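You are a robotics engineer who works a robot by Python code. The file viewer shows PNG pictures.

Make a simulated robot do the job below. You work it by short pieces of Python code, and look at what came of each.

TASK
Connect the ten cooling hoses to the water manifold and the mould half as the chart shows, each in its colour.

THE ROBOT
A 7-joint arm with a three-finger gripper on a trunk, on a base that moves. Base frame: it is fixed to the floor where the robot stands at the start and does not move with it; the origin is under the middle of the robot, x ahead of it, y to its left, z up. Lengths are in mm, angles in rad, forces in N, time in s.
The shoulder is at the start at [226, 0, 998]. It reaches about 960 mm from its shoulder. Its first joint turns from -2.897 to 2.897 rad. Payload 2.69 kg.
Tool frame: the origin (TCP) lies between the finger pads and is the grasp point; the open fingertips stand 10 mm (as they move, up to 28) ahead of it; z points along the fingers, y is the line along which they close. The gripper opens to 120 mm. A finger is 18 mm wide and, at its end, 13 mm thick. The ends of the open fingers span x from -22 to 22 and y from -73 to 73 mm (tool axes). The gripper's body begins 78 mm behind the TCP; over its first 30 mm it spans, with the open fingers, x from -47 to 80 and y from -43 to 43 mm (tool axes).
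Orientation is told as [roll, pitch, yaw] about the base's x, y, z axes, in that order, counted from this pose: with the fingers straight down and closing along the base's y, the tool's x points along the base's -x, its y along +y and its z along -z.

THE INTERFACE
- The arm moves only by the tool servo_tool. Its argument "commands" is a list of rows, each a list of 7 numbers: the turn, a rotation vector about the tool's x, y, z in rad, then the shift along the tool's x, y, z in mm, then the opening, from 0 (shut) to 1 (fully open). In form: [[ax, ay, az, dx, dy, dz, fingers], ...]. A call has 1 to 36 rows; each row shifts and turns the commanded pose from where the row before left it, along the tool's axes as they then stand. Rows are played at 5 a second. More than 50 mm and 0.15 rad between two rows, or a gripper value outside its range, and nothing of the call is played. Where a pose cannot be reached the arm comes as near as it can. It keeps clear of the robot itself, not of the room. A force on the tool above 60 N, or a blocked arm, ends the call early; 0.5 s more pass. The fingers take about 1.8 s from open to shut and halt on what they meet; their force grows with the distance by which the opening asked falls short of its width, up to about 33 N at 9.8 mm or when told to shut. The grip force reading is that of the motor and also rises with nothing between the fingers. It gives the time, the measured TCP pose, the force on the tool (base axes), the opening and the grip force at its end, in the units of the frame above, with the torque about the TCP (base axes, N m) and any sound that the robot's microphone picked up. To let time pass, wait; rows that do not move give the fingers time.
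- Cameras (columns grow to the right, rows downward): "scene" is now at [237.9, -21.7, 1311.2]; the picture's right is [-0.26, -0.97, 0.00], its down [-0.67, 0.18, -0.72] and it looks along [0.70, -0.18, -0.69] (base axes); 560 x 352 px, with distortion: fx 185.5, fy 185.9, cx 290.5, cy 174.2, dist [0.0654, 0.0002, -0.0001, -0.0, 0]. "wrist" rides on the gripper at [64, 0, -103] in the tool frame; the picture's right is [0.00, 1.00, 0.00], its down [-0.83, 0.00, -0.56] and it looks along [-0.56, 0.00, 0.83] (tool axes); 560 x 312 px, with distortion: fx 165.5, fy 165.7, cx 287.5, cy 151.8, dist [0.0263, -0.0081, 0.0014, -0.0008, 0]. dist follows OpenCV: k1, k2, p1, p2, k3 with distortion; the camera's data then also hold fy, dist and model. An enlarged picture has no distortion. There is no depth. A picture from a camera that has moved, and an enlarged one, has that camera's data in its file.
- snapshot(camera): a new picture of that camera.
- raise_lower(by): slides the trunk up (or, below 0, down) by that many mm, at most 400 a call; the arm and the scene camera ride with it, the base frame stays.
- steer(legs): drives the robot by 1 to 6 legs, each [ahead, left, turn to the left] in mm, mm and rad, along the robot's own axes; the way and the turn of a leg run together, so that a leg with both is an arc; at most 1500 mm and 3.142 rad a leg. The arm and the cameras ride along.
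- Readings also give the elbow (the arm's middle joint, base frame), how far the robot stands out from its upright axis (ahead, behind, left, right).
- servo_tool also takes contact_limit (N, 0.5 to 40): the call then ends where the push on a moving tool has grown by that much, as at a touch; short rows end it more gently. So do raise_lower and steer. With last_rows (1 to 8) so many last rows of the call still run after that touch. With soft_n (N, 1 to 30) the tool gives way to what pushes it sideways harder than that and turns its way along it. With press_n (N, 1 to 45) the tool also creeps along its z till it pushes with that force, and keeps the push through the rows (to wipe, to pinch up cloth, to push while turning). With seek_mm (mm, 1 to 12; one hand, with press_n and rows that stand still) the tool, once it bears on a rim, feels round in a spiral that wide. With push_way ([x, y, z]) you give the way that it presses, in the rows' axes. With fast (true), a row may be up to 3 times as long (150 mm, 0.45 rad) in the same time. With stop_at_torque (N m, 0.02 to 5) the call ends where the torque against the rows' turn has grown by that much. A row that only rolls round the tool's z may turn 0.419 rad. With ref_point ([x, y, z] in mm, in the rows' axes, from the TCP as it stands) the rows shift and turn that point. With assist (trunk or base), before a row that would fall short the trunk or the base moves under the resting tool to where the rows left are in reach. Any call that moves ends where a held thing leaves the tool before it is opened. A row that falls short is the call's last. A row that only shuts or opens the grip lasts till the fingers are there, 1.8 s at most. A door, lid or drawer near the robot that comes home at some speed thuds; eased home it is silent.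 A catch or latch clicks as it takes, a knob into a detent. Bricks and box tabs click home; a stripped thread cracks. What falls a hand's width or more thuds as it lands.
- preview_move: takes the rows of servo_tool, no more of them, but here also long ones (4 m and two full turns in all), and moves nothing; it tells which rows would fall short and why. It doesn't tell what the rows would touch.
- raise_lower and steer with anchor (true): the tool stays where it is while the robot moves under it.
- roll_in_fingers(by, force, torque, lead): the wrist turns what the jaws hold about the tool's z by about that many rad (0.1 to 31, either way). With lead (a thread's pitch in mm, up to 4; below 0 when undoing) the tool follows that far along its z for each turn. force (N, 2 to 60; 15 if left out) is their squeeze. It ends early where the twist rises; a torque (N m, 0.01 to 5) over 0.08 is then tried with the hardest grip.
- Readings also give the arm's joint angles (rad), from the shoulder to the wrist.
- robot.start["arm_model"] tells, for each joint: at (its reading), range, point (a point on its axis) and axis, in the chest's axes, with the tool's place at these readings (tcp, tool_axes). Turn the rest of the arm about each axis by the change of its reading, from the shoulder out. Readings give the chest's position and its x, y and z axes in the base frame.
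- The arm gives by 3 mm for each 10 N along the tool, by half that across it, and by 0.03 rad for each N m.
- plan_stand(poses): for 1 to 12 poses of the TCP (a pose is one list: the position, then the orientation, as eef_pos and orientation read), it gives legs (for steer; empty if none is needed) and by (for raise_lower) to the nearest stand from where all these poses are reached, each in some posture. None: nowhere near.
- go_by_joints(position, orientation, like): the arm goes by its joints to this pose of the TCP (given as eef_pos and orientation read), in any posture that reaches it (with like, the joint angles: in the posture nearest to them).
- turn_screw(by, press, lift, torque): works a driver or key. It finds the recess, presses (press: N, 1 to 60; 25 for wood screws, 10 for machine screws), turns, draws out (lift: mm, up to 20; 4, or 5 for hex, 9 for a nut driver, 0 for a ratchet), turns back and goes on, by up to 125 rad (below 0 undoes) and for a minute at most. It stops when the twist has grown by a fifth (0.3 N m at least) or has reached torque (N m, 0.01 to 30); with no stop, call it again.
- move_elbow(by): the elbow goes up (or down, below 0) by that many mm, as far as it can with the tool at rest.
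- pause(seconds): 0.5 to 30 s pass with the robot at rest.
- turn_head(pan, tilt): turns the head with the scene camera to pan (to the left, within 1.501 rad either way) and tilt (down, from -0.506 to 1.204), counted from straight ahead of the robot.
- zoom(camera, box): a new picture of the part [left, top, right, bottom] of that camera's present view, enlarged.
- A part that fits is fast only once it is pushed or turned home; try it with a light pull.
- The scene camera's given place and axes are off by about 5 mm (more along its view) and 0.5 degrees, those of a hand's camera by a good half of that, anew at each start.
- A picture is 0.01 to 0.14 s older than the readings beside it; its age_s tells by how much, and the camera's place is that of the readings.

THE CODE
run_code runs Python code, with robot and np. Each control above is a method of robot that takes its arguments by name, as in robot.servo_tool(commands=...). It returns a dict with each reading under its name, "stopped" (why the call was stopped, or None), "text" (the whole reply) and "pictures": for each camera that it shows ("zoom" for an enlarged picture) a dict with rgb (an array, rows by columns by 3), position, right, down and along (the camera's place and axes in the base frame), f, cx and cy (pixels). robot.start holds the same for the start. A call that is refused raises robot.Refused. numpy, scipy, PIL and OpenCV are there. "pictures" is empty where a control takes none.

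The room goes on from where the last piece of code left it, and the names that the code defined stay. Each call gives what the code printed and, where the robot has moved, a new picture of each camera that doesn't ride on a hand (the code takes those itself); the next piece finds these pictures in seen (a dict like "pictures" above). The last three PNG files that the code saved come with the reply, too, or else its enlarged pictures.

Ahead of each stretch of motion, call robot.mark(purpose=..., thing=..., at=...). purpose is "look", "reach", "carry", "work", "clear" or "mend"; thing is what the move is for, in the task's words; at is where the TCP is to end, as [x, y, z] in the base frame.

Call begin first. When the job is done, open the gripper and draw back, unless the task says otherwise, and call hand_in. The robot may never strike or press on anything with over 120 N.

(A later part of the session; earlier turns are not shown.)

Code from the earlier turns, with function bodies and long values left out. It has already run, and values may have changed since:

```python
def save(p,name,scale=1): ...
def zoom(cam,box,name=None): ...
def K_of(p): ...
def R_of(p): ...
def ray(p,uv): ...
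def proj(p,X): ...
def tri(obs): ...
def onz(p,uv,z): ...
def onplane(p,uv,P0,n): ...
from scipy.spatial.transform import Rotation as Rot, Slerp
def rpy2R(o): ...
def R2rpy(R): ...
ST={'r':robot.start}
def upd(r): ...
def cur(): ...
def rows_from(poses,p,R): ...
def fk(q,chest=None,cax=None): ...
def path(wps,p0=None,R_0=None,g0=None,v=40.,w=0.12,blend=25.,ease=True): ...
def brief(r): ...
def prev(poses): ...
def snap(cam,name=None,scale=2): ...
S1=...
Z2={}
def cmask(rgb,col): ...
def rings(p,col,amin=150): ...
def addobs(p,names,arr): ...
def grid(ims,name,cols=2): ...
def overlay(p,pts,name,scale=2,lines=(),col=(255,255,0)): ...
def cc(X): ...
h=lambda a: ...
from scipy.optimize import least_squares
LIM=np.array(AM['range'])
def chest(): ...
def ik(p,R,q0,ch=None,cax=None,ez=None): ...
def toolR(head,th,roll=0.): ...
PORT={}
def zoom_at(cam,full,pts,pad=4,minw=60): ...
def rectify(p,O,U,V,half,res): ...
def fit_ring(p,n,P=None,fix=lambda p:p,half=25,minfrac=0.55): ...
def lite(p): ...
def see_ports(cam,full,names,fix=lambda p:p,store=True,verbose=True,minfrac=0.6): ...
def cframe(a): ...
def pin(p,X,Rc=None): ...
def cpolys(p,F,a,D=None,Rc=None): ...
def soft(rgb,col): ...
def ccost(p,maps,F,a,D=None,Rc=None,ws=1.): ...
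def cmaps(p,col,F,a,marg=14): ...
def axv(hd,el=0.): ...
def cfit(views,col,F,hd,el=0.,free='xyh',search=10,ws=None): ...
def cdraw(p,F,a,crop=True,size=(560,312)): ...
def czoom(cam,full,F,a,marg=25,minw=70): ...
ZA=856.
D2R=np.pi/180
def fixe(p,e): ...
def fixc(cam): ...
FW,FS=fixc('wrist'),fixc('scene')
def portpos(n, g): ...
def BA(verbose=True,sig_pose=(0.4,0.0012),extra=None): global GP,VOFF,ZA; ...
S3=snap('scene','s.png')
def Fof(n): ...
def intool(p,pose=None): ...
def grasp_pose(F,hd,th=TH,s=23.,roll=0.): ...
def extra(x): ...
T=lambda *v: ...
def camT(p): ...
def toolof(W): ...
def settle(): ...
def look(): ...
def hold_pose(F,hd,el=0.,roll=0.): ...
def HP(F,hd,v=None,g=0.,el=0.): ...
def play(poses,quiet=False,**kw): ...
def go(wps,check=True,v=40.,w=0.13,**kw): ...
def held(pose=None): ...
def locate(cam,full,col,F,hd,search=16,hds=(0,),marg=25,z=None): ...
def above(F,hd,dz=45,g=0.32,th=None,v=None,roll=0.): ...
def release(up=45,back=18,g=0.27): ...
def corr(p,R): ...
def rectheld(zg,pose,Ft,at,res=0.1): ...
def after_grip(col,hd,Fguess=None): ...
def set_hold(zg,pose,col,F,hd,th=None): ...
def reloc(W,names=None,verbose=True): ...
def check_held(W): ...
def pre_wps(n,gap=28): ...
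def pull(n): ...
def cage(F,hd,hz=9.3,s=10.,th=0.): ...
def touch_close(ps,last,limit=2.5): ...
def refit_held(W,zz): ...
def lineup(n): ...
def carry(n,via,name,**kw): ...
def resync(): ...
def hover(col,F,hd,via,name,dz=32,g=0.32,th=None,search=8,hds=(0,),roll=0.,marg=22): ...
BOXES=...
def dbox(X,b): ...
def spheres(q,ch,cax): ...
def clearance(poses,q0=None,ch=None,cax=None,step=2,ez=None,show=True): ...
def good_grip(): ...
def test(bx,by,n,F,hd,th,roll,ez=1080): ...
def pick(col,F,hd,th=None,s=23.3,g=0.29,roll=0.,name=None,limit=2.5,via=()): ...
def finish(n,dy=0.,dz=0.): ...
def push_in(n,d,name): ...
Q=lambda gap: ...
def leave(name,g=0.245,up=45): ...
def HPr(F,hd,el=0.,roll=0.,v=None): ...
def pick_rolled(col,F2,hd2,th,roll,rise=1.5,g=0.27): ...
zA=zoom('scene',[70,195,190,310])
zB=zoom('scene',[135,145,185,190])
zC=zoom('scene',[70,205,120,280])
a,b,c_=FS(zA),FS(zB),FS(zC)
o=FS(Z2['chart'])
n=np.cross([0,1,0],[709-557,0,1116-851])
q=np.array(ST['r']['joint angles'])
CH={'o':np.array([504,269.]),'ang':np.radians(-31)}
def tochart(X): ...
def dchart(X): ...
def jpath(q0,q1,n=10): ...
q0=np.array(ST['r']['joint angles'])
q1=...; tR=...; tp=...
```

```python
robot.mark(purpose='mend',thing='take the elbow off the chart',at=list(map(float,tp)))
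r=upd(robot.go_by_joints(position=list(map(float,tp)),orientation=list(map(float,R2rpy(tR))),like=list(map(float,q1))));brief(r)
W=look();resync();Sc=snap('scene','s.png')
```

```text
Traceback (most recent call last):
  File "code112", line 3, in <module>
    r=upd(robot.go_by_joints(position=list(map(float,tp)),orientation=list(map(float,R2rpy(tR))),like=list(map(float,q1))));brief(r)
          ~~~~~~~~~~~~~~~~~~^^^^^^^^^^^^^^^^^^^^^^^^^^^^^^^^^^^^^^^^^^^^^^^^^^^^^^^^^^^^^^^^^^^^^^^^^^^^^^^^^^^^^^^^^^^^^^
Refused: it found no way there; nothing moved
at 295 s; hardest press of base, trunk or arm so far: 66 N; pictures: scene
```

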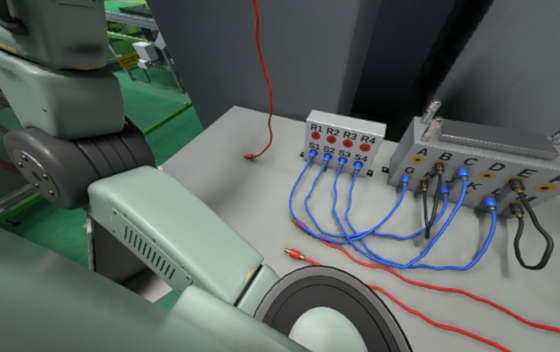

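```python
# where does the elbow go as it sinks, with the tool at rest?
p_,R_=cur();q=q0.copy()
for ez in(1150,1140,1132,1126):
    s=least_squares(lambda x:np.r_[fk(x,*chest())[0]-p_,200*Rot.from_matrix(fk(x,*chest())[1].T@R_).as_rotvec(),fk(x,*chest())[2][3][2]-ez,0.05*(x-q)],q);q=s.x;print(ez,q,fk(q,*chest())[2][3].round())
robot.mark(purpose='mend',thing='take the elbow off the chart',at=list(map(float,p_)))
r=upd(robot.move_elbow(by=-24));brief(r)
W=look();resync();Sc=snap('scene','s.png')
```

```text
1150 [-1.36  1.82  0.34  1.66 -1.07 -1.44 -0.42] [ 552.  329. 1150.]
1140 [-1.26  1.79  0.27  1.66 -0.98 -1.53 -0.37] [ 584.  323. 1140.]
1132 [-1.15  1.77  0.19  1.66 -0.88 -1.61 -0.31] [ 617.  312. 1132.]
1126 [-1.02  1.75  0.1   1.66 -0.76 -1.71 -0.22] [ 654.  294. 1126.]
time_s=296.5 | eef_pos=[879.2, 291.5, 1479.0] | orientation=[1.273, -1.535, -0.986] | wrist_force=[-0.3, -0.7, -0.7] | torque=[-0.03, 0.01, -0.01] | gripper_width=18.7 | grasp_force=32.7 | joint angles=[-1.22, 1.789, 0.25, 1.648, -0.951, -1.55, -0.351] | elbow=[594.7, 318.7, 1138.9]
   > hardest press of base, trunk or arm so far: 66 N
   > stops so far: 1
at 297 s; hardest press of base, trunk or arm so far: 66 N; pictures: scene, s.png
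```

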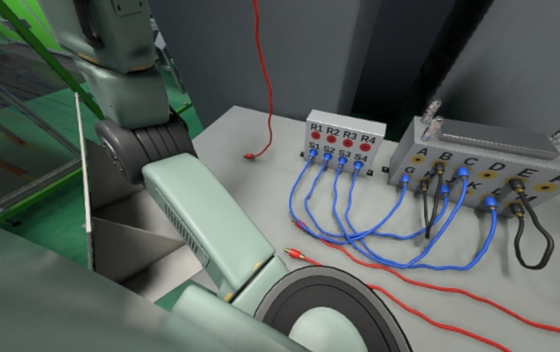

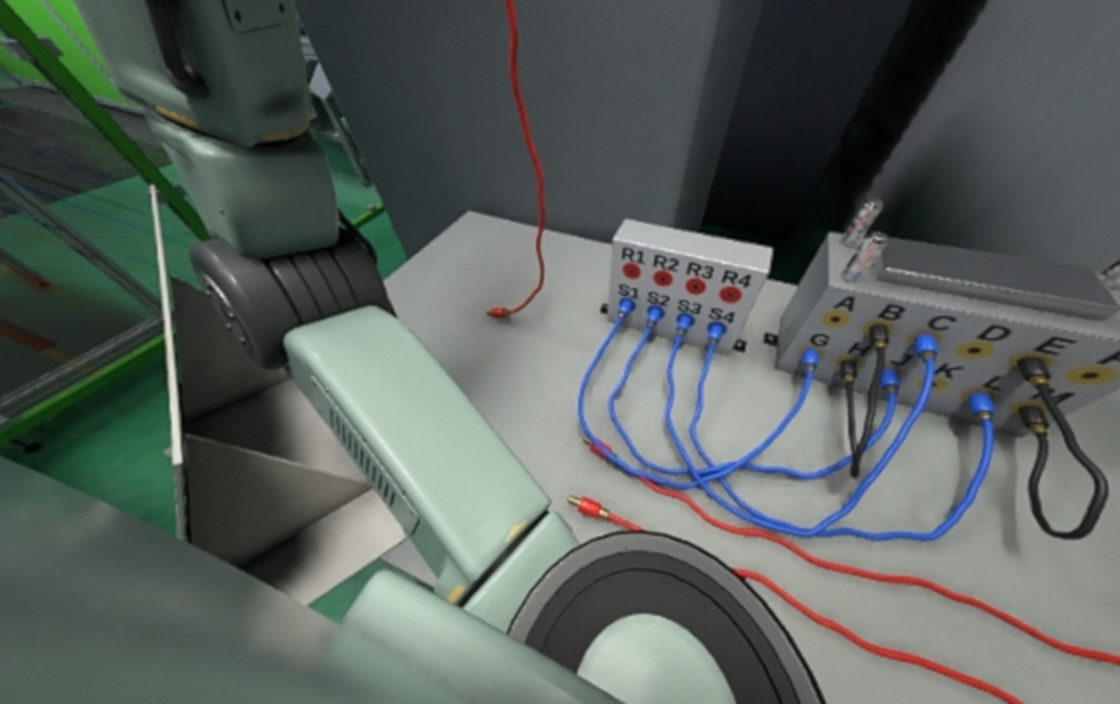

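```python
q0=np.array(ST['r']['joint angles']);ch,cax=chest();p0=fk(q0,ch,cax)[0];cands=[]
for Ft,hd_,el_ in[([930,380,1300],35,45),([920,450,1330],50,55),([920,470,1400],50,65),([950,420,1380],40,65),([900,490,1450],50,78)]:
    tp,tR,_=HP(Ft,hd_,el=el_);q1,e,pts=ik(tp,tR,[0.0,1.95,-0.85,1.45,1.2,-1.3,0.6],ez=1185);dev=0;cm=1e9
    for t in np.linspace(0,1,21):
        q=q0+t*(q1-q0);p=fk(q,ch,cax)[0];u=np.clip((p-p0)@(tp-p0)/((tp-p0)@(tp-p0)),0,1);dev=max(dev,np.linalg.norm(p-p0-u*(tp-p0)))
        S=spheres(q,ch,cax);cm=min(cm,(dchart(np.array([s[1] for s in S]))-np.array([s[2] for s in S])).min())
    print(Ft,hd_,el_,q1,'dev',round(dev),'chart',round(cm),pts[3].round());cands.append((tp,tR,q1,dev))
```

```text
[930, 380, 1300] 35 45 [ 0.08  1.96 -0.77  1.58  1.21 -1.79  0.81] dev 131 chart 11 [ 793.   -3. 1185.]
[920, 450, 1330] 50 55 [ 0.09  1.96 -0.82  1.55  1.27 -1.45  0.67] dev 172 chart 11 [ 793.   -4. 1185.]
[920, 470, 1400] 50 65 [-0.03  1.95 -0.75  1.46  1.08 -1.41  0.63] dev 168 chart 11 [ 792.   34. 1185.]
[950, 420, 1380] 40 65 [ 0.09  1.96 -0.79  1.57  1.03 -1.46  0.76] dev 154 chart 11 [ 793.   -5. 1185.]
[900, 490, 1450] 50 78 [-0.06  1.96 -0.77  1.51  0.9  -1.26  0.73] dev 182 chart 11 [ 790.   44. 1185.]
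at 297 s; hardest press of base, trunk or arm so far: 66 N; pictures: none, as the robot has not moved
```

```python
for tp,tR,q1,dev in [cands[1],cands[0],cands[3],cands[2],cands[4]]:
    robot.mark(purpose='mend',thing='bring the elbow back to the right, clear of the chart',at=list(map(float,tp)))
    try:
        r=upd(robot.go_by_joints(position=list(map(float,tp)),orientation=list(map(float,R2rpy(tR))),like=list(map(float,q1))));brief(r);break
    except robot.Refused as ex: print('refused',tp,ex)
W=look();resync();Sc=snap('scene','s.png')
```

```text
refused [ 898.64  424.01 1319.97] it found no way there; nothing moved
refused [ 901.63  359.72 1295.96] it found no way there; nothing moved
refused [ 926.18  399.56 1364.28] it found no way there; nothing moved
refused [ 900.09  445.73 1384.28] it found no way there; nothing moved
refused [ 882.88  469.06 1427.62] it found no way there; nothing moved
at 297 s; hardest press of base, trunk or arm so far: 66 N; pictures: scene, s.png
```

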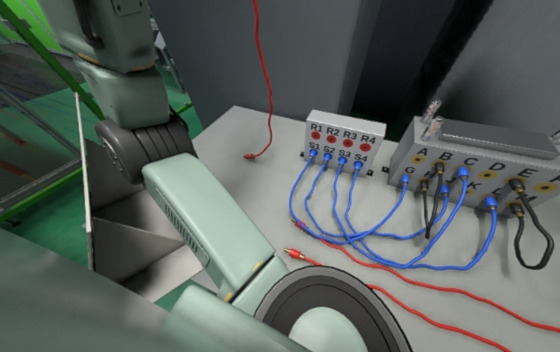

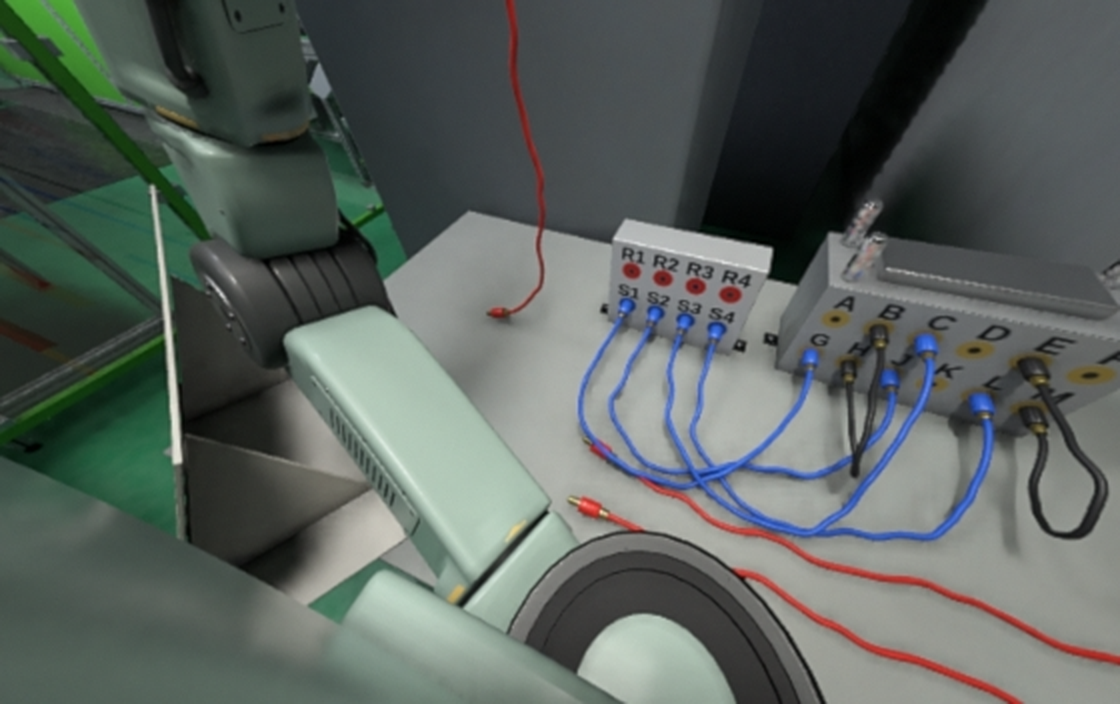

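```python
robot.mark(purpose='mend',thing='take the elbow off the chart',at=list(map(float,cur()[0])))
r=upd(robot.move_elbow(by=-14));brief(r)
q0=np.array(r['joint angles']);print(r['elbow'])
def try_joints(cands):
    for tp,tR,q1,dev in cands:
        robot.mark(purpose='mend',thing='bring the elbow back to the right, clear of the chart',at=list(map(float,tp)))
        try:
            r=upd(robot.go_by_joints(position=list(map(float,tp)),orientation=list(map(float,R2rpy(tR))),like=list(map(float,q1))));brief(r);return True
        except robot.Refused as ex: print('refused',tp,ex)
    return False
okj=try_joints([cands[1],cands[0],cands[3],cands[2],cands[4]])
W=look();resync();Sc=snap('scene','s.png')
```

```text
time_s=297.4 | eef_pos=[879.2, 291.3, 1479.1] | orientation=[1.286, -1.536, -1.003] | wrist_force=[0.4, 0.2, -1.4] | torque=[0.04, 0.01, 0.03] | gripper_width=18.7 | grasp_force=33.0 | joint angles=[-1.075, 1.758, 0.143, 1.651, -0.813, -1.663, -0.258] | elbow=[640.0, 303.3, 1132.2]
   > hardest press of base, trunk or arm so far: 66 N
   > stops so far: 1
[640.0, 303.3, 1132.2]
time_s=301.1 | eef_pos=[898.3, 422.8, 1320.5] | orientation=[0.008, -1.098, 0.869] | wrist_force=[-0.2, 0.1, -0.4] | torque=[0.01, 0.0, 0.0] | gripper_width=18.7 | grasp_force=33.0 | joint angles=[0.096, 1.962, -0.826, 1.548, 1.274, -1.436, 0.668] | elbow=[793.3, -2.6, 1185.9]
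   > hardest press of base, trunk or arm so far: 66 N
   > stops so far: 1
at 301 s; hardest press of base, trunk or arm so far: 66 N; pictures: scene, s.png
```

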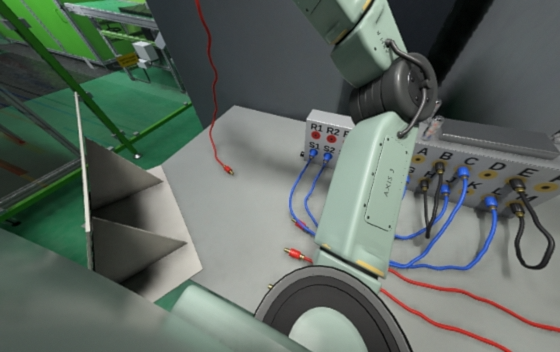

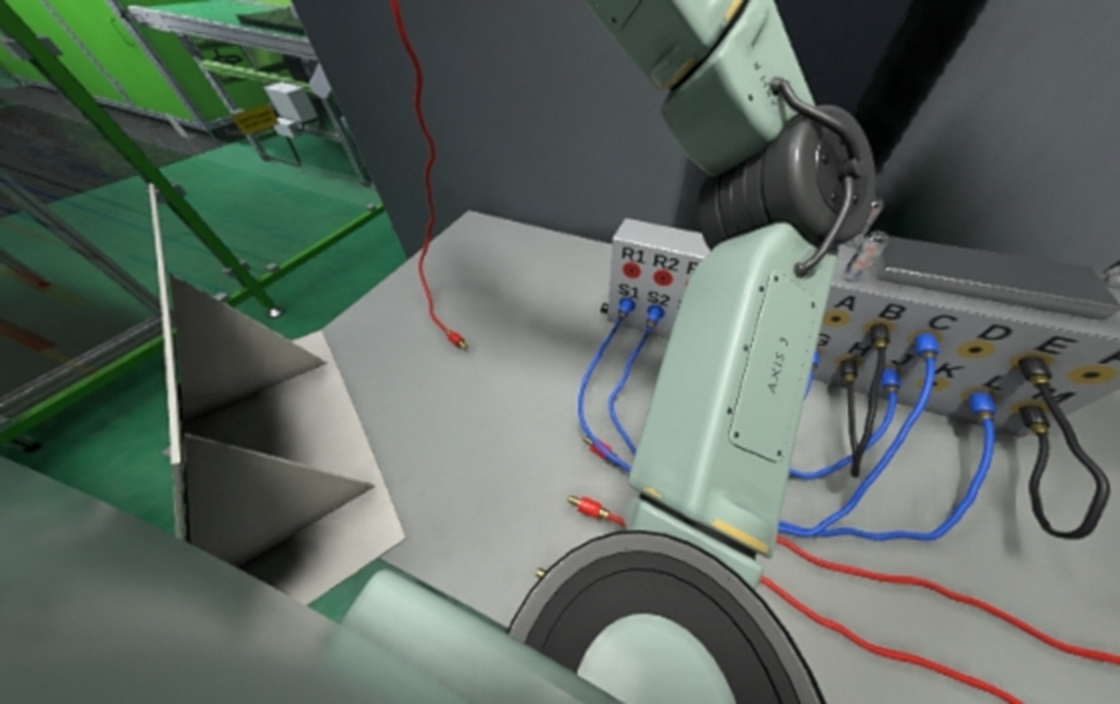

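```python
def margins(ps,step=3):
    ch,cax=chest();q=np.array(ST['r']['joint angles'])
    for p,R,*_ in ps[::step]+[ps[-1]]:
        q,e,pts=ik(np.array(p),R,q,ch,cax);print(np.round(p),q,'elbow',pts[3].round(),'wrist',pts[5].round(),round(e,1))
via=[HP([925,300,1240],25,el=42),HP([915,60,1215],0,el=38),HP([895,-165,1200],-15,el=34),HP([865,-150,1045],-5,el=8)]
ps=path(via+pre_wps('A'),*ST['cmd'],v=32);margins(ps);prev(ps)
```

```text
[ 898.  414. 1314.] [ 0.11  1.96 -0.83  1.57  1.28 -1.46  0.7 ] elbow [ 792.  -12. 1185.] wrist [ 761.  258. 1424.] 0.0
[ 895.  334. 1267.] [ 0.26  1.97 -0.82  1.74  1.32 -1.67  0.93] elbow [ 786.  -60. 1187.] wrist [ 737.  226. 1404.] 0.0
[ 891.  243. 1234.] [ 0.42  1.95 -0.77  1.89  1.38 -1.85  1.09] elbow [ 774. -112. 1182.] wrist [ 724.  181. 1387.] 0.0
[ 885.  145. 1224.] [ 0.61  1.9  -0.68  1.99  1.43 -1.98  1.16] elbow [ 753. -172. 1168.] wrist [ 714.  116. 1383.] 0.0
[ 879.   47. 1215.] [ 0.85  1.88 -0.62  2.06  1.51 -2.01  1.18] elbow [ 704. -240. 1161.] wrist [ 710.   49. 1379.] 0.0
[ 870.  -52. 1209.] [ 1.09  1.81 -0.57  2.07  1.55 -2.01  1.08] elbow [ 645. -295. 1141.] wrist [ 709.  -30. 1379.] 0.0
[ 861. -145. 1198.] [ 1.27  1.75 -0.57  2.03  1.55 -2.01  0.95] elbow [ 589. -330. 1117.] wrist [ 711. -107. 1375.] 0.0
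[ 844. -151. 1111.] [ 1.34  1.67 -0.71  2.06  1.73 -2.01  0.89] elbow [ 571. -343. 1087.] wrist [ 746. -134. 1325.] 0.0
[ 851. -146. 1017.] [ 1.32  1.58 -0.93  2.05  1.76 -2.01  0.79] elbow [ 584. -344. 1048.] wrist [ 809. -145. 1249.] 0.0
[ 881. -145.  998.] [ 1.26  1.57 -1.    1.97  1.71 -1.99  0.72] elbow [ 605. -336. 1044.] wrist [ 849. -145. 1231.] 0.0
[ 881. -145.  998.] [ 1.26  1.57 -1.    1.97  1.71 -1.99  0.72] elbow [ 605. -336. 1044.] wrist [ 849. -145. 1231.] 0.0
every row is in reach
at 301 s; hardest press of base, trunk or arm so far: 66 N; pictures: scene
```

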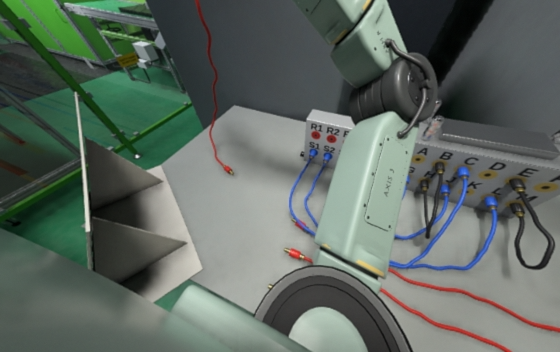

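```python
via=[HP([935,330,1190],30,el=32),HP([915,120,1090],5,el=16),HP([895,-120,1070],-12,el=14),HP([866,-146,1015],-4,el=4)]
ps=path(via+pre_wps('A'),*ST['cmd'],v=32);margins(ps);clearance(ps)
robot.mark(purpose='carry',thing='first red hose coupling to mould port A',at=list(map(float,HP(PORT['A']-[28,0,0],0)[0])))
r=go(via[:2],v=32)
r=upd(robot.turn_head(pan=0.15,tilt=0.8));S5=snap('scene','s.png')
```

```text
[ 899.  416. 1312.] [ 0.11  1.96 -0.83  1.56  1.28 -1.46  0.69] elbow [ 792.  -10. 1185.] wrist [ 764.  260. 1424.] 0.0
[ 902.  357. 1245.] [ 0.2   1.95 -0.86  1.67  1.37 -1.65  0.85] elbow [ 793.  -41. 1179.] wrist [ 764.  245. 1399.] 0.0
[ 902.  288. 1183.] [ 0.32  1.91 -0.89  1.77  1.47 -1.82  1.01] elbow [ 792.  -78. 1166.] wrist [ 774.  221. 1368.] 0.0
[ 892.  201. 1142.] [ 0.48  1.84 -0.85  1.9   1.57 -1.94  1.16] elbow [ 782. -136. 1145.] wrist [ 777.  165. 1345.] 0.0
[ 883.  114. 1105.] [ 0.67  1.78 -0.84  2.01  1.66 -2.01  1.26] elbow [ 756. -197. 1123.] wrist [ 786.  105. 1320.] 0.0
[ 875.   19. 1095.] [ 0.93  1.74 -0.81  2.08  1.72 -2.01  1.22] elbow [ 699. -266. 1110.] wrist [ 782.   22. 1312.] 0.0
[ 867.  -76. 1088.] [ 1.16  1.69 -0.79  2.09  1.72 -2.01  1.11] elbow [ 633. -316. 1094.] wrist [ 779.  -62. 1305.] 0.0
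[ 844. -139. 1039.] [ 1.33  1.61 -0.87  2.08  1.78 -2.01  0.87] elbow [ 581. -343. 1061.] wrist [ 791. -134. 1268.] 0.0
[ 877. -145.  998.] [ 1.27  1.56 -0.99  1.98  1.71 -2.    0.73] elbow [ 603. -337. 1042.] wrist [ 844. -145. 1231.] 0.0
[ 881. -145.  998.] [ 1.26  1.57 -1.    1.97  1.71 -2.    0.73] elbow [ 606. -336. 1043.] wrist [ 849. -145. 1231.] 0.0
ik err 0.0 max|q| [1.32 1.96 1.   2.09 1.77 2.01 1.26] {'mould': (59, 'body'), 'pinFL': (37, 'body'), 'plate': (58, 'body')}
time_s=304.5 | eef_pos=[882.1, 117.4, 1105.7] | orientation=[-0.006, -0.42, 0.089] | wrist_force=[0.4, -0.3, -0.6] | torque=[0.0, -0.02, 0.01] | gripper_width=18.7 | grasp_force=32.9 | joint angles=[0.778, 1.916, -0.932, 2.005, 1.763, -1.841, 1.241] | elbow=[723.5, -213.7, 1171.3]
   > joints allow a turn about the tool's z of: [1.745, -4.189]
   > hardest press of base, trunk or arm so far: 66 N
   > stops so far: 1
at 306 s; hardest press of base, trunk or arm so far: 66 N; pictures: scene, s.png
```

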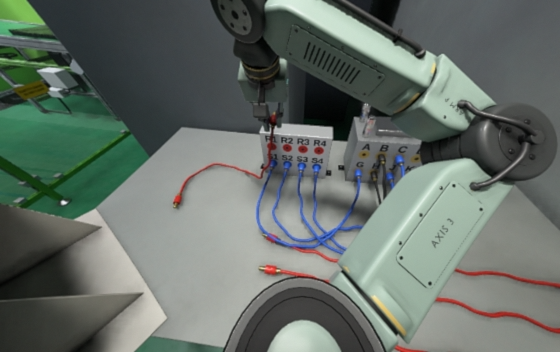

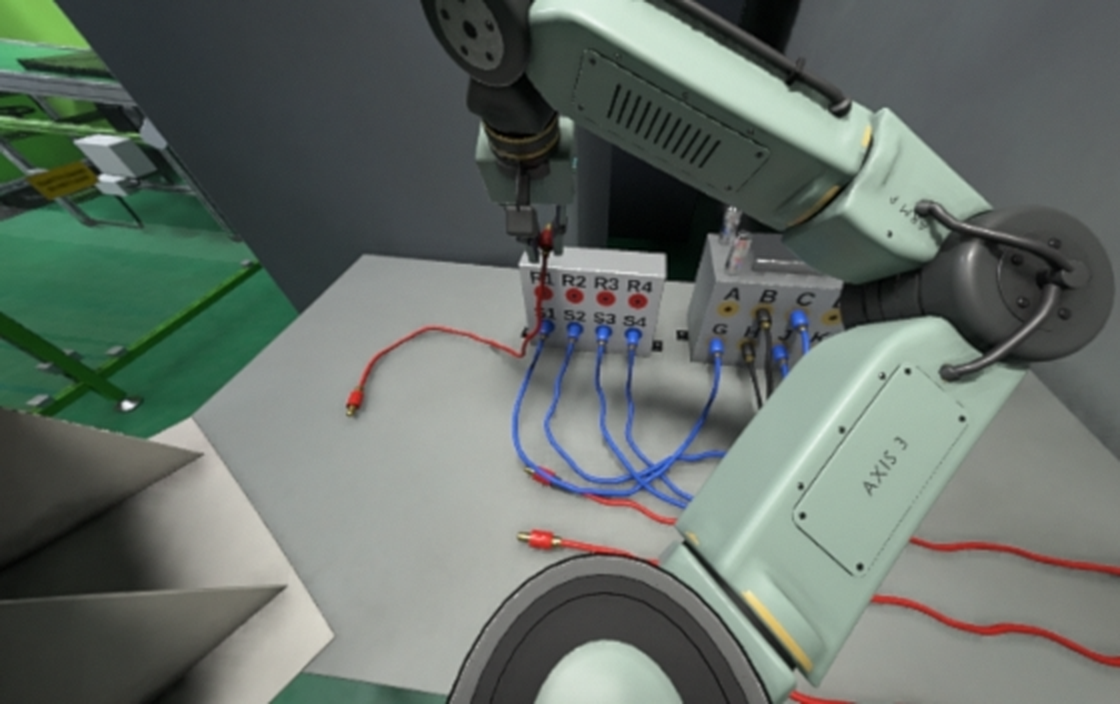

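```python
d=carry('A',via[2:],'first red hose coupling',v=32)
S5=snap('scene','z2.png')
```

```text
time_s=308.7 | eef_pos=[881.1, -144.1, 999.4] | orientation=[-0.004, -0.142, 0.001] | wrist_force=[-0.2, -0.1, 0.2] | torque=[0.02, -0.01, -0.01] | gripper_width=18.7 | grasp_force=32.6 | joint angles=[1.398, 1.817, -1.168, 1.976, 1.874, -1.719, 0.663] | elbow=[562.7, -336.8, 1128.6]
   > joints allow a turn about the tool's z of: [1.222, -3.665]
   > hardest press of base, trunk or arm so far: 66 N
   > stops so far: 1
reloc ['S3', 'S4', 'R3', 'R4', 'H', 'J', 'K', 'L', 'A', 'C', 'D', 'E'] shift [-0.11  0.18  0.07] rot [-0.57 -0.16 -0.1 ] cost 4.1
A tip to port [13.47 -0.23 -1.43] axis [1000.      0.44    2.16] pose-cmd [-1.52  0.36  1.34]
in-hand change: along 0.6 side 0.3 yaw -0.1 deg, tip side 0.2 -655
at 309 s; hardest press of base, trunk or arm so far: 66 N; pictures: scene, w.png, z1.png, z2.png
```

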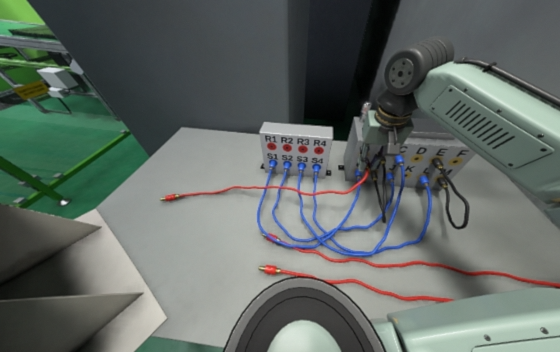

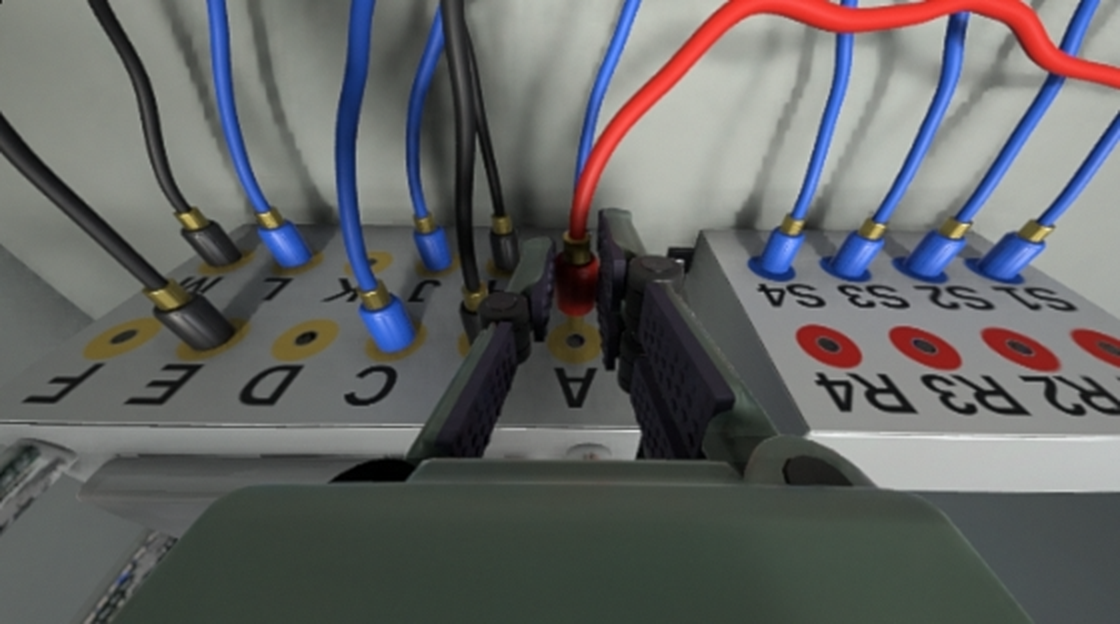

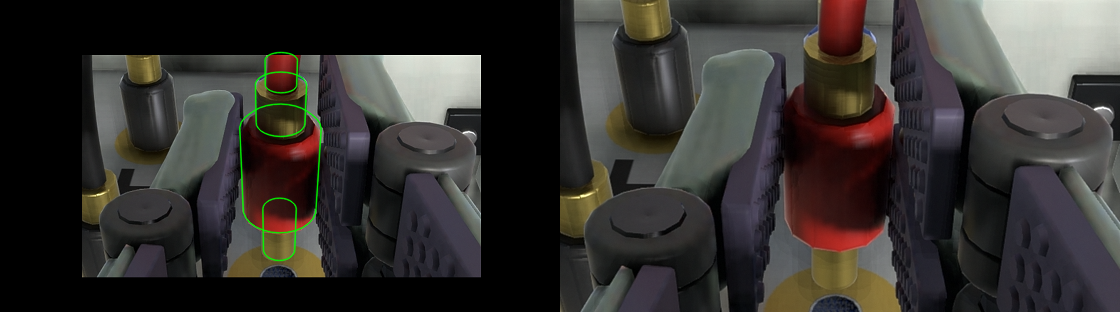

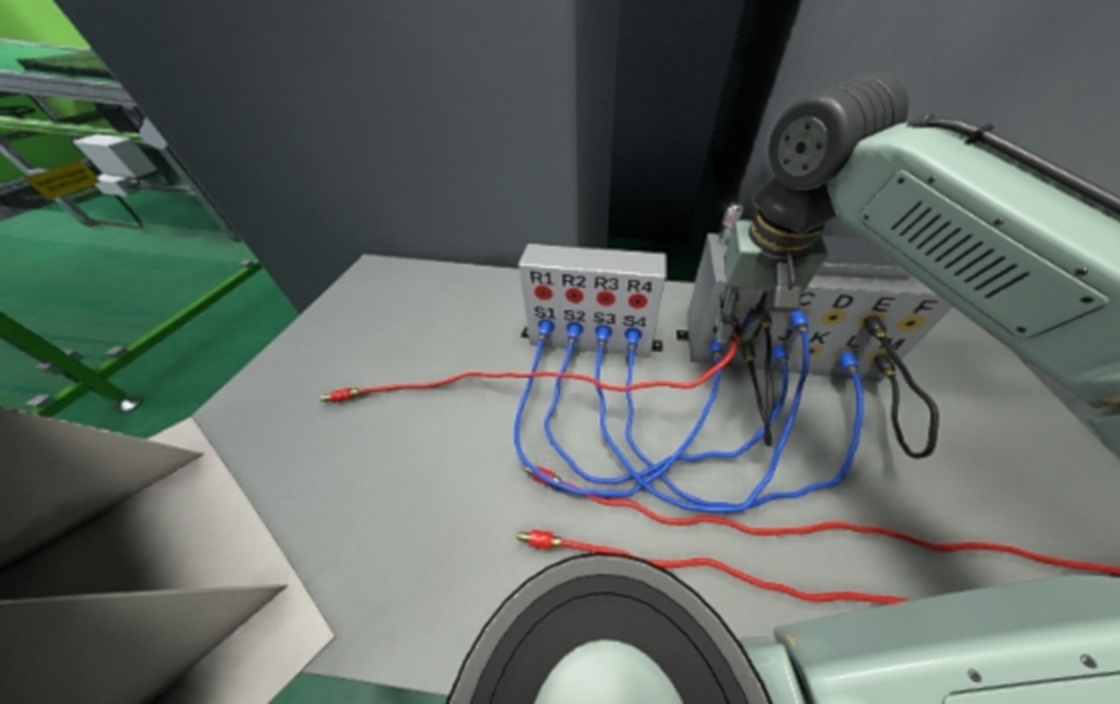

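```python
ok=push_in('A',d,'red coupling');print(ok)
S5=snap('scene');g=onz(FS(S5),(170,198),ZA);F,hd,c,im,_=locate('scene',S5,'red',g+[-3,12,0],105,hds=(-12,0,12),search=12);print(g,F,hd,c);grid([im],'z2.png')
zc1=zoom('scene',[0,190,180,352]);save(zc1,'z1.png',2)
```

```text
time_s=310.6 | eef_pos=[896.3, -144.7, 997.3] | orientation=[-0.004, -0.139, 0.005] | wrist_force=[-0.5, 1.7, -1.7] | torque=[-0.01, 0.05, 0.01] | gripper_width=18.7 | grasp_force=32.8 | joint angles=[1.358, 1.813, -1.189, 1.929, 1.855, -1.721, 0.648] | elbow=[572.1, -334.8, 1126.0]
   > joints allow a turn about the tool's z of: [1.571, -3.665]
   > hardest press of base, trunk or arm so far: 66 N
   > stops so far: 1
   > stopped in row 6: the force on the tool changed by as much as was asked; the commanded pose now lies on the row's line, as far along as the tool got
STOPPED stopped in row 6: the force on the tool changed by as much as was asked; the commanded pose now lies on the row's line, as far along as the tool got
reloc ['S3', 'S4', 'R3', 'R4', 'G', 'H', 'J', 'K', 'L', 'A', 'C', 'D', 'E'] shift [0.06 0.09 0.35] rot [-0.72 -0.39  0.75] cost 6.7
met something, gap [13.93  0.    0.83]
False
[777.54 439.11 860.06] [774.8  449.72 860.06] 113.23743182526245 -825.7797473903615
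at 311 s; hardest press of base, trunk or arm so far: 66 N; pictures: scene, z2.png, z1.png
```

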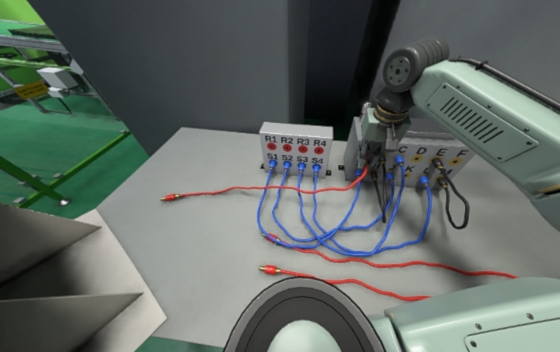

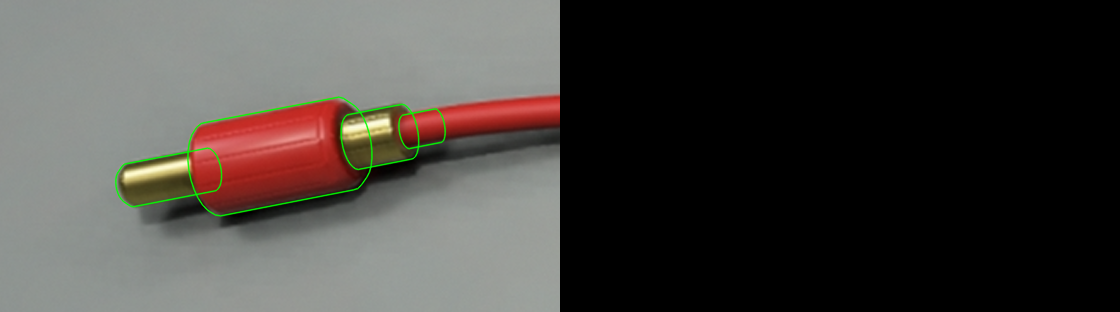

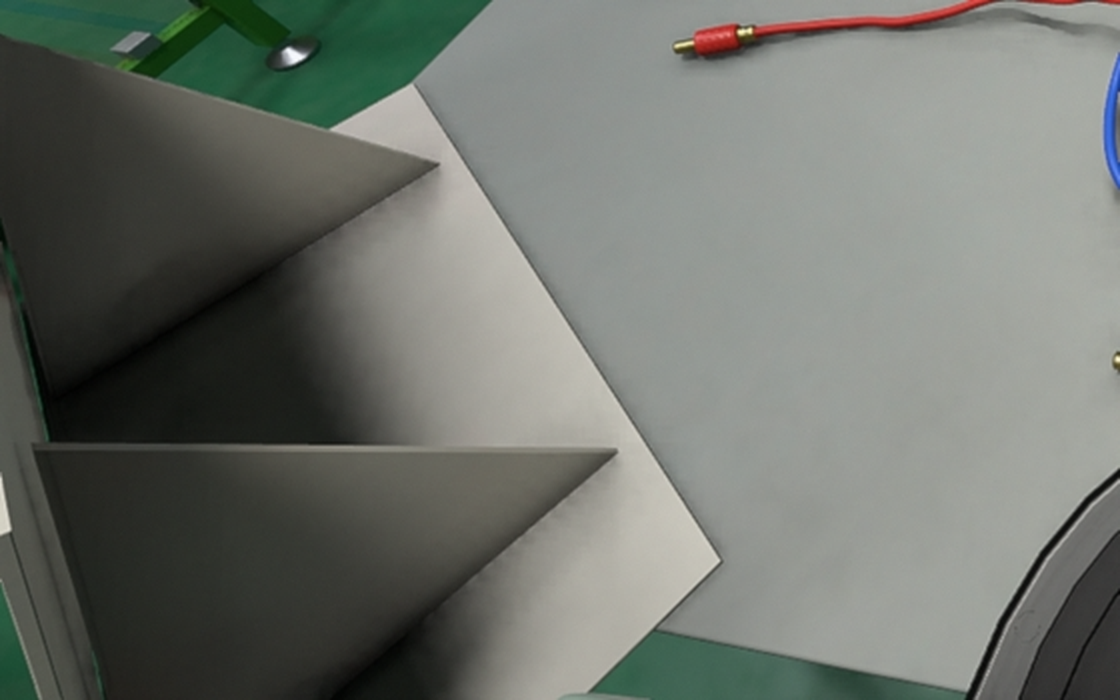

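```python
import inspect
print(cur())
print(PORT)
```

```text
(array([ 896.3, -144.7,  997.3]), array([[-0.99, -0.  ,  0.14],
       [-0.  ,  1.  , -0.  ],
       [-0.14, -0.  , -0.99]]))
{'S1': array([936.14, 140.14, 906.43]), 'S2': array([936.18,  90.1 , 906.43]), 'S3': array([936.21,  40.06, 906.43]), 'S4': array([936.25,  -9.98, 906.43]), 'R1': array([936.14, 140.14, 976.66]), 'R2': array([936.18,  90.1 , 976.66]), 'R3': array([936.21,  40.06, 976.66]), 'R4': array([936.25,  -9.98, 976.66]), 'G': array([ 936.91, -145.07,  906.07]), 'H': array([ 936.92, -193.2 ,  906.07]), 'J': array([ 936.93, -241.34,  906.07]), 'K': array([ 936.94, -289.47,  906.07]), 'L': array([ 936.96, -337.61,  906.07]), 'M': array([ 936.97, -385.74,  906.07]), 'A': array([ 936.91, -145.07,  976.39]), 'B': array([ 936.92, -193.2 ,  976.39]), 'C': array([ 936.93, -241.34,  976.39]), 'D': array([ 936.94, -289.47,  976.39]), 'E': array([ 936.96, -337.61,  976.39]), 'F': array([ 936.97, -385.74,  976.39])}
at 311 s; hardest press of base, trunk or arm so far: 66 N; pictures: none, as the robot has not moved
```

```python
W=look();P=PORT['A'];z=zoom_at('wrist',FW(W),[P+[0,15,15],P+[0,-15,-15],P+[-25,10,0],P+[-25,-10,0]],minw=40)
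save(z,'z1.png',2);save(W,'w.png',2)
Fh,ah=held();print(P-Fh,ah,ST['ins'],ST['cmd'][0])
```

```text
[14.04  0.08  1.22] [ 1.  0. -0.] (np.float64(910.86203836269), np.float64(-145.64315115280328), np.float64(996.1576772242993), array([[-0.99, -0.  ,  0.14],
       [-0.  ,  1.  ,  0.  ],
       [-0.14, -0.  , -0.99]])) [ 896.3  -145.64  996.16]
at 311 s; hardest press of base, trunk or arm so far: 66 N; pictures: z1.png, w.png
```

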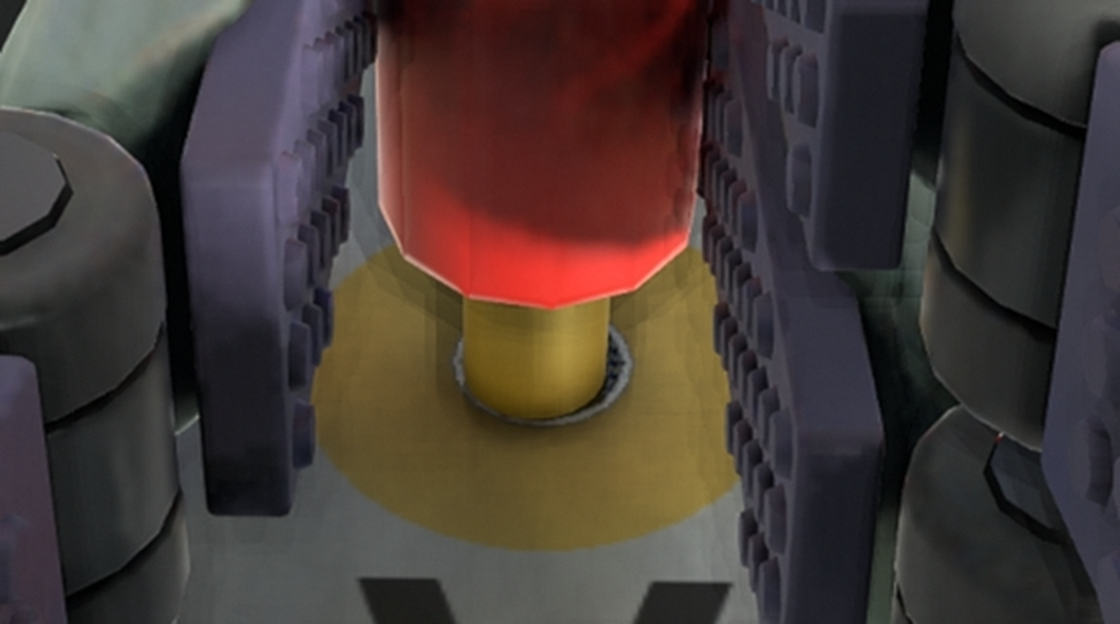

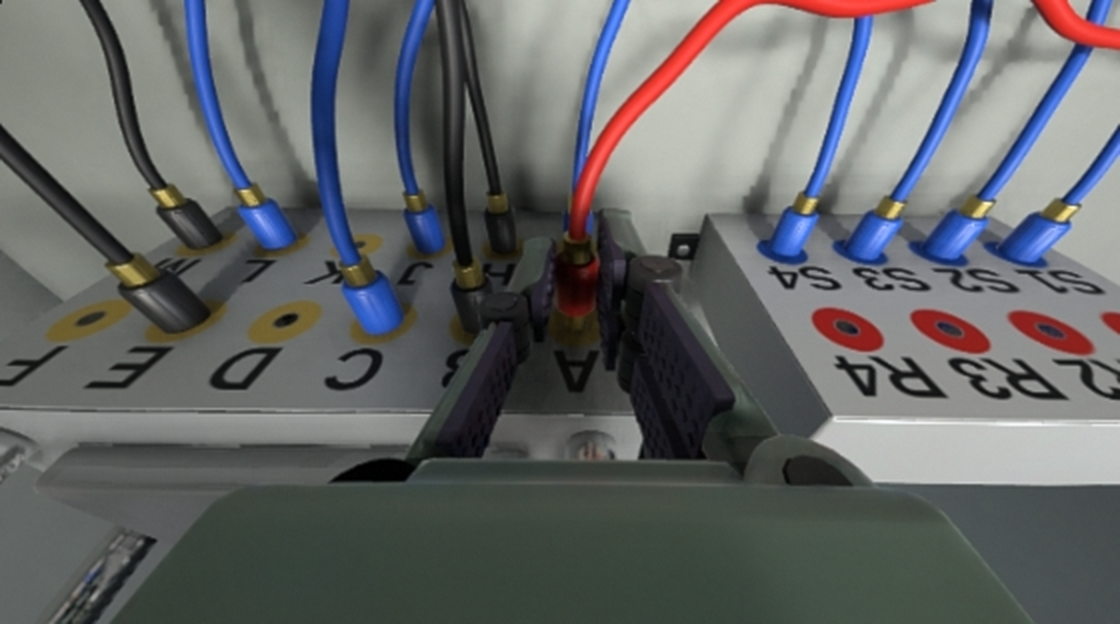

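```python
ok=finish('A',dy=0.5,dz=-0.5);print(ok)
W=look();save(W,'w.png',2)
```

```text
time_s=312.6 | eef_pos=[909.9, -144.2, 998.4] | orientation=[-0.007, -0.119, 0.004] | wrist_force=[-21.9, -0.1, -1.2] | torque=[0.04, 0.36, 0.06] | gripper_width=18.7 | grasp_force=32.6 | joint angles=[1.307, 1.817, -1.211, 1.868, 1.845, -1.737, 0.63] | elbow=[589.6, -329.9, 1125.9]
   > joints allow a turn about the tool's z of: [1.745, -3.665]
   > heard: snap
   > hardest press of base, trunk or arm so far: 66 N
   > stops so far: 1
pull force [6.56, 1.08, -1.64] gap [-0.6  -0.67  1.38] []
True
at 314 s; hardest press of base, trunk or arm so far: 66 N; pictures: scene, w.png
```

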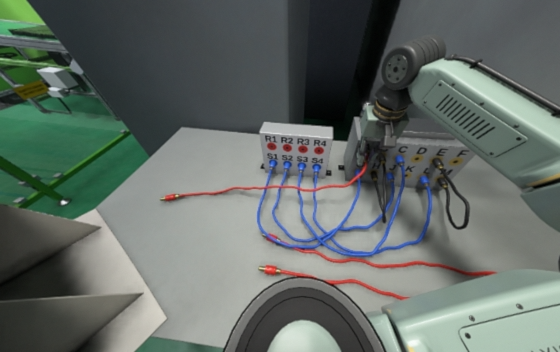

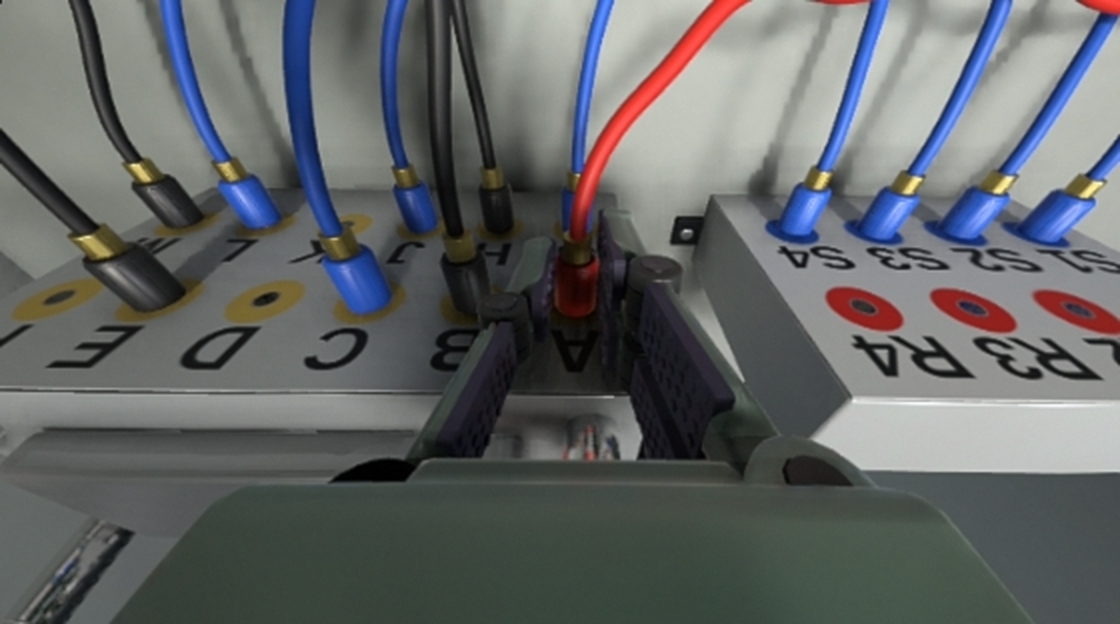

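```python
S=snap('scene','s.png')
Ft,hdt,c,im,zz=locate('scene',S,'red',np.array([774.8,449.7,ZA]),113,search=25,hds=(-15,0,15));print(Ft,hdt,c)
grid([im,zz['rgb']],'z1.png');save(S,'s.png',2)
```

```text
[775.01 449.61 860.06] 113.12156966124108 -829.8393472930866
at 314 s; hardest press of base, trunk or arm so far: 66 N; pictures: z1.png, s.png
```

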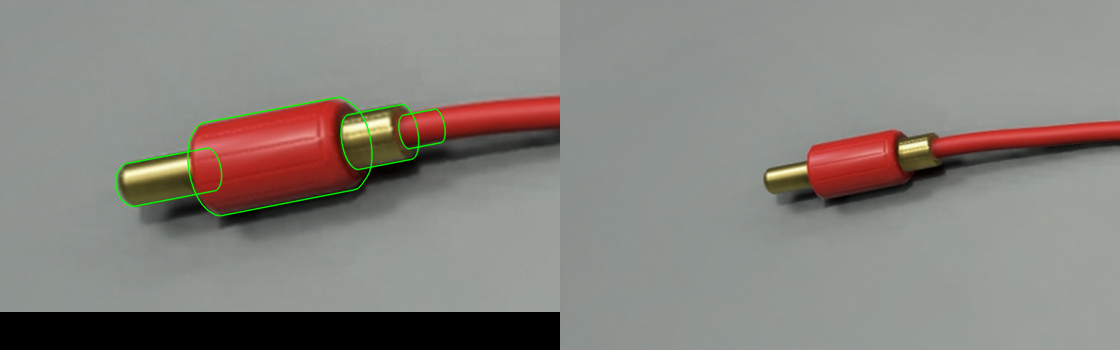

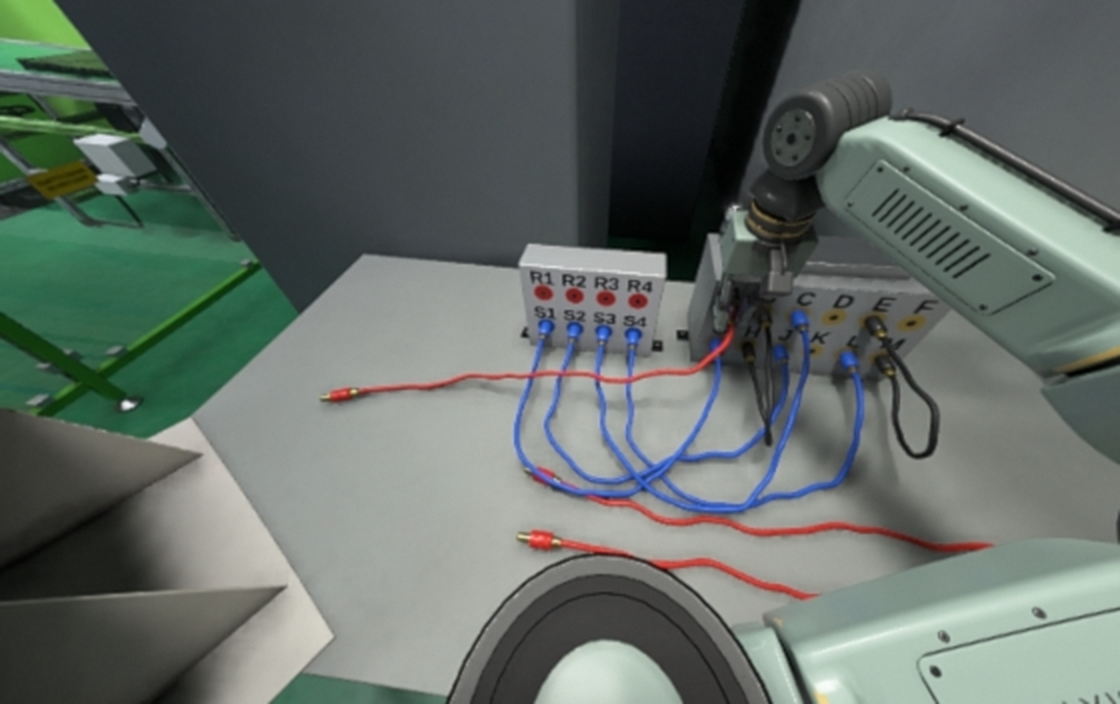

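```python
pc,Rc=ST['cmd']
wp=[(pc+[-7,0,20],Rc,0.245,20),(pc+[-18,0,45],Rc,0.245)]
th8=8*D2R
via=[(np.array([860,-100,1075.]),toolR(10*D2R,th8),0.3),(np.array([810,250,1040.]),toolR(80*D2R,th8),0.32)]
for th_ in (8,14):
    wps=wp+via+[above(Ft,hdt,57,0.32,th_*D2R),above(Ft,hdt,0,0.32,th_*D2R)]
    ps=path(wps,*ST['cmd'],v=40,w=0.13);print(len(ps));clearance(ps);prev(ps)
margins(ps)
print(BOXES); print(LIM)
```

```text
22
ik err 0.0 max|q| [1.34 1.93 1.48 2.03 2.09 1.82 0.64] {'manifold': (46, 'elbow'), 'mould': (52, 'body'), 'pinFL': (16, 'body'), 'plate': (40, 'body')}
every row is in reach
22
ik err 0.0 max|q| [1.34 1.93 1.44 2.03 2.09 1.82 0.64] {'manifold': (37, 'elbow'), 'mould': (52, 'body'), 'pinFL': (16, 'body'), 'plate': (40, 'body')}
every row is in reach
[ 906. -145.  998.] [ 1.33  1.81 -1.19  1.9   1.84 -1.73  0.64] elbow [ 582. -330. 1125.] wrist [ 874. -145. 1232.] 0.0
[ 885. -135. 1043.] [ 1.35  1.86 -1.1   1.89  1.93 -1.79  0.63] elbow [ 574. -326. 1145.] wrist [ 852. -136. 1276.] 0.0
[ 851.  -39. 1069.] [ 1.23  1.9  -0.99  1.99  2.06 -1.81  0.56] elbow [ 608. -307. 1160.] wrist [ 821.  -51. 1302.] 0.0
[ 835.   74. 1058.] [ 0.98  1.91 -1.01  2.04  2.09 -1.75  0.46] elbow [ 678. -261. 1165.] wrist [ 812.   51. 1291.] 0.0
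[ 819.  186. 1046.] [ 0.67  1.93 -1.08  1.99  2.07 -1.7   0.3 ] elbow [ 746. -183. 1169.] wrist [ 806.  156. 1279.] 0.0
[ 804.  295. 1014.] [ 0.37  1.88 -1.2   1.9   1.99 -1.63  0.09] elbow [ 795.  -92. 1150.] wrist [ 804.  256. 1246.] 0.0
[790. 398. 953.] [ 0.11  1.77 -1.33  1.77  1.86 -1.54 -0.18] elbow [ 820.   -5. 1106.] wrist [ 807.  348. 1183.] 0.0
[786. 423. 883.] [ 0.06  1.67 -1.44  1.76  1.76 -1.44 -0.26] elbow [ 827.   12. 1068.] wrist [ 809.  371. 1111.] 0.0
[786. 423. 883.] [ 0.06  1.67 -1.44  1.76  1.76 -1.44 -0.26] elbow [ 827.   12. 1068.] wrist [ 809.  371. 1111.] 0.0
{'manifold': ([936, -44, 850], [990, 175, 1028]), 'mould': ([937, -414, 850], [1063, -114, 1028]), 'pinFL': ([950, -146, 1020], [968, -128, 1086]), 'pinFR': ([950, -401, 1020], [968, -383, 1086]), 'pinBL': ([1038, -146, 1020], [1056, -128, 1086]), 'pinBR': ([1038, -401, 1020], [1056, -383, 1086]), 'wall': ([-500, -900, 0], [1500, -700, 2500]), 'backwall': ([1235, -900, 0], [1500, 900, 2500]), 'table': ([470, -645, 800], [1190, 635, 851]), 'plate': ([960, -370, 1020], [1045, -160, 1048])}
[[-2.86  2.86]
 [-1.15  2.16]
 [-2.57  2.57]
 [ 0.03  2.57]
 [-2.86  2.86]
 [-2.01  2.01]
 [-3.    3.  ]]
at 314 s; hardest press of base, trunk or arm so far: 66 N; pictures: scene
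```

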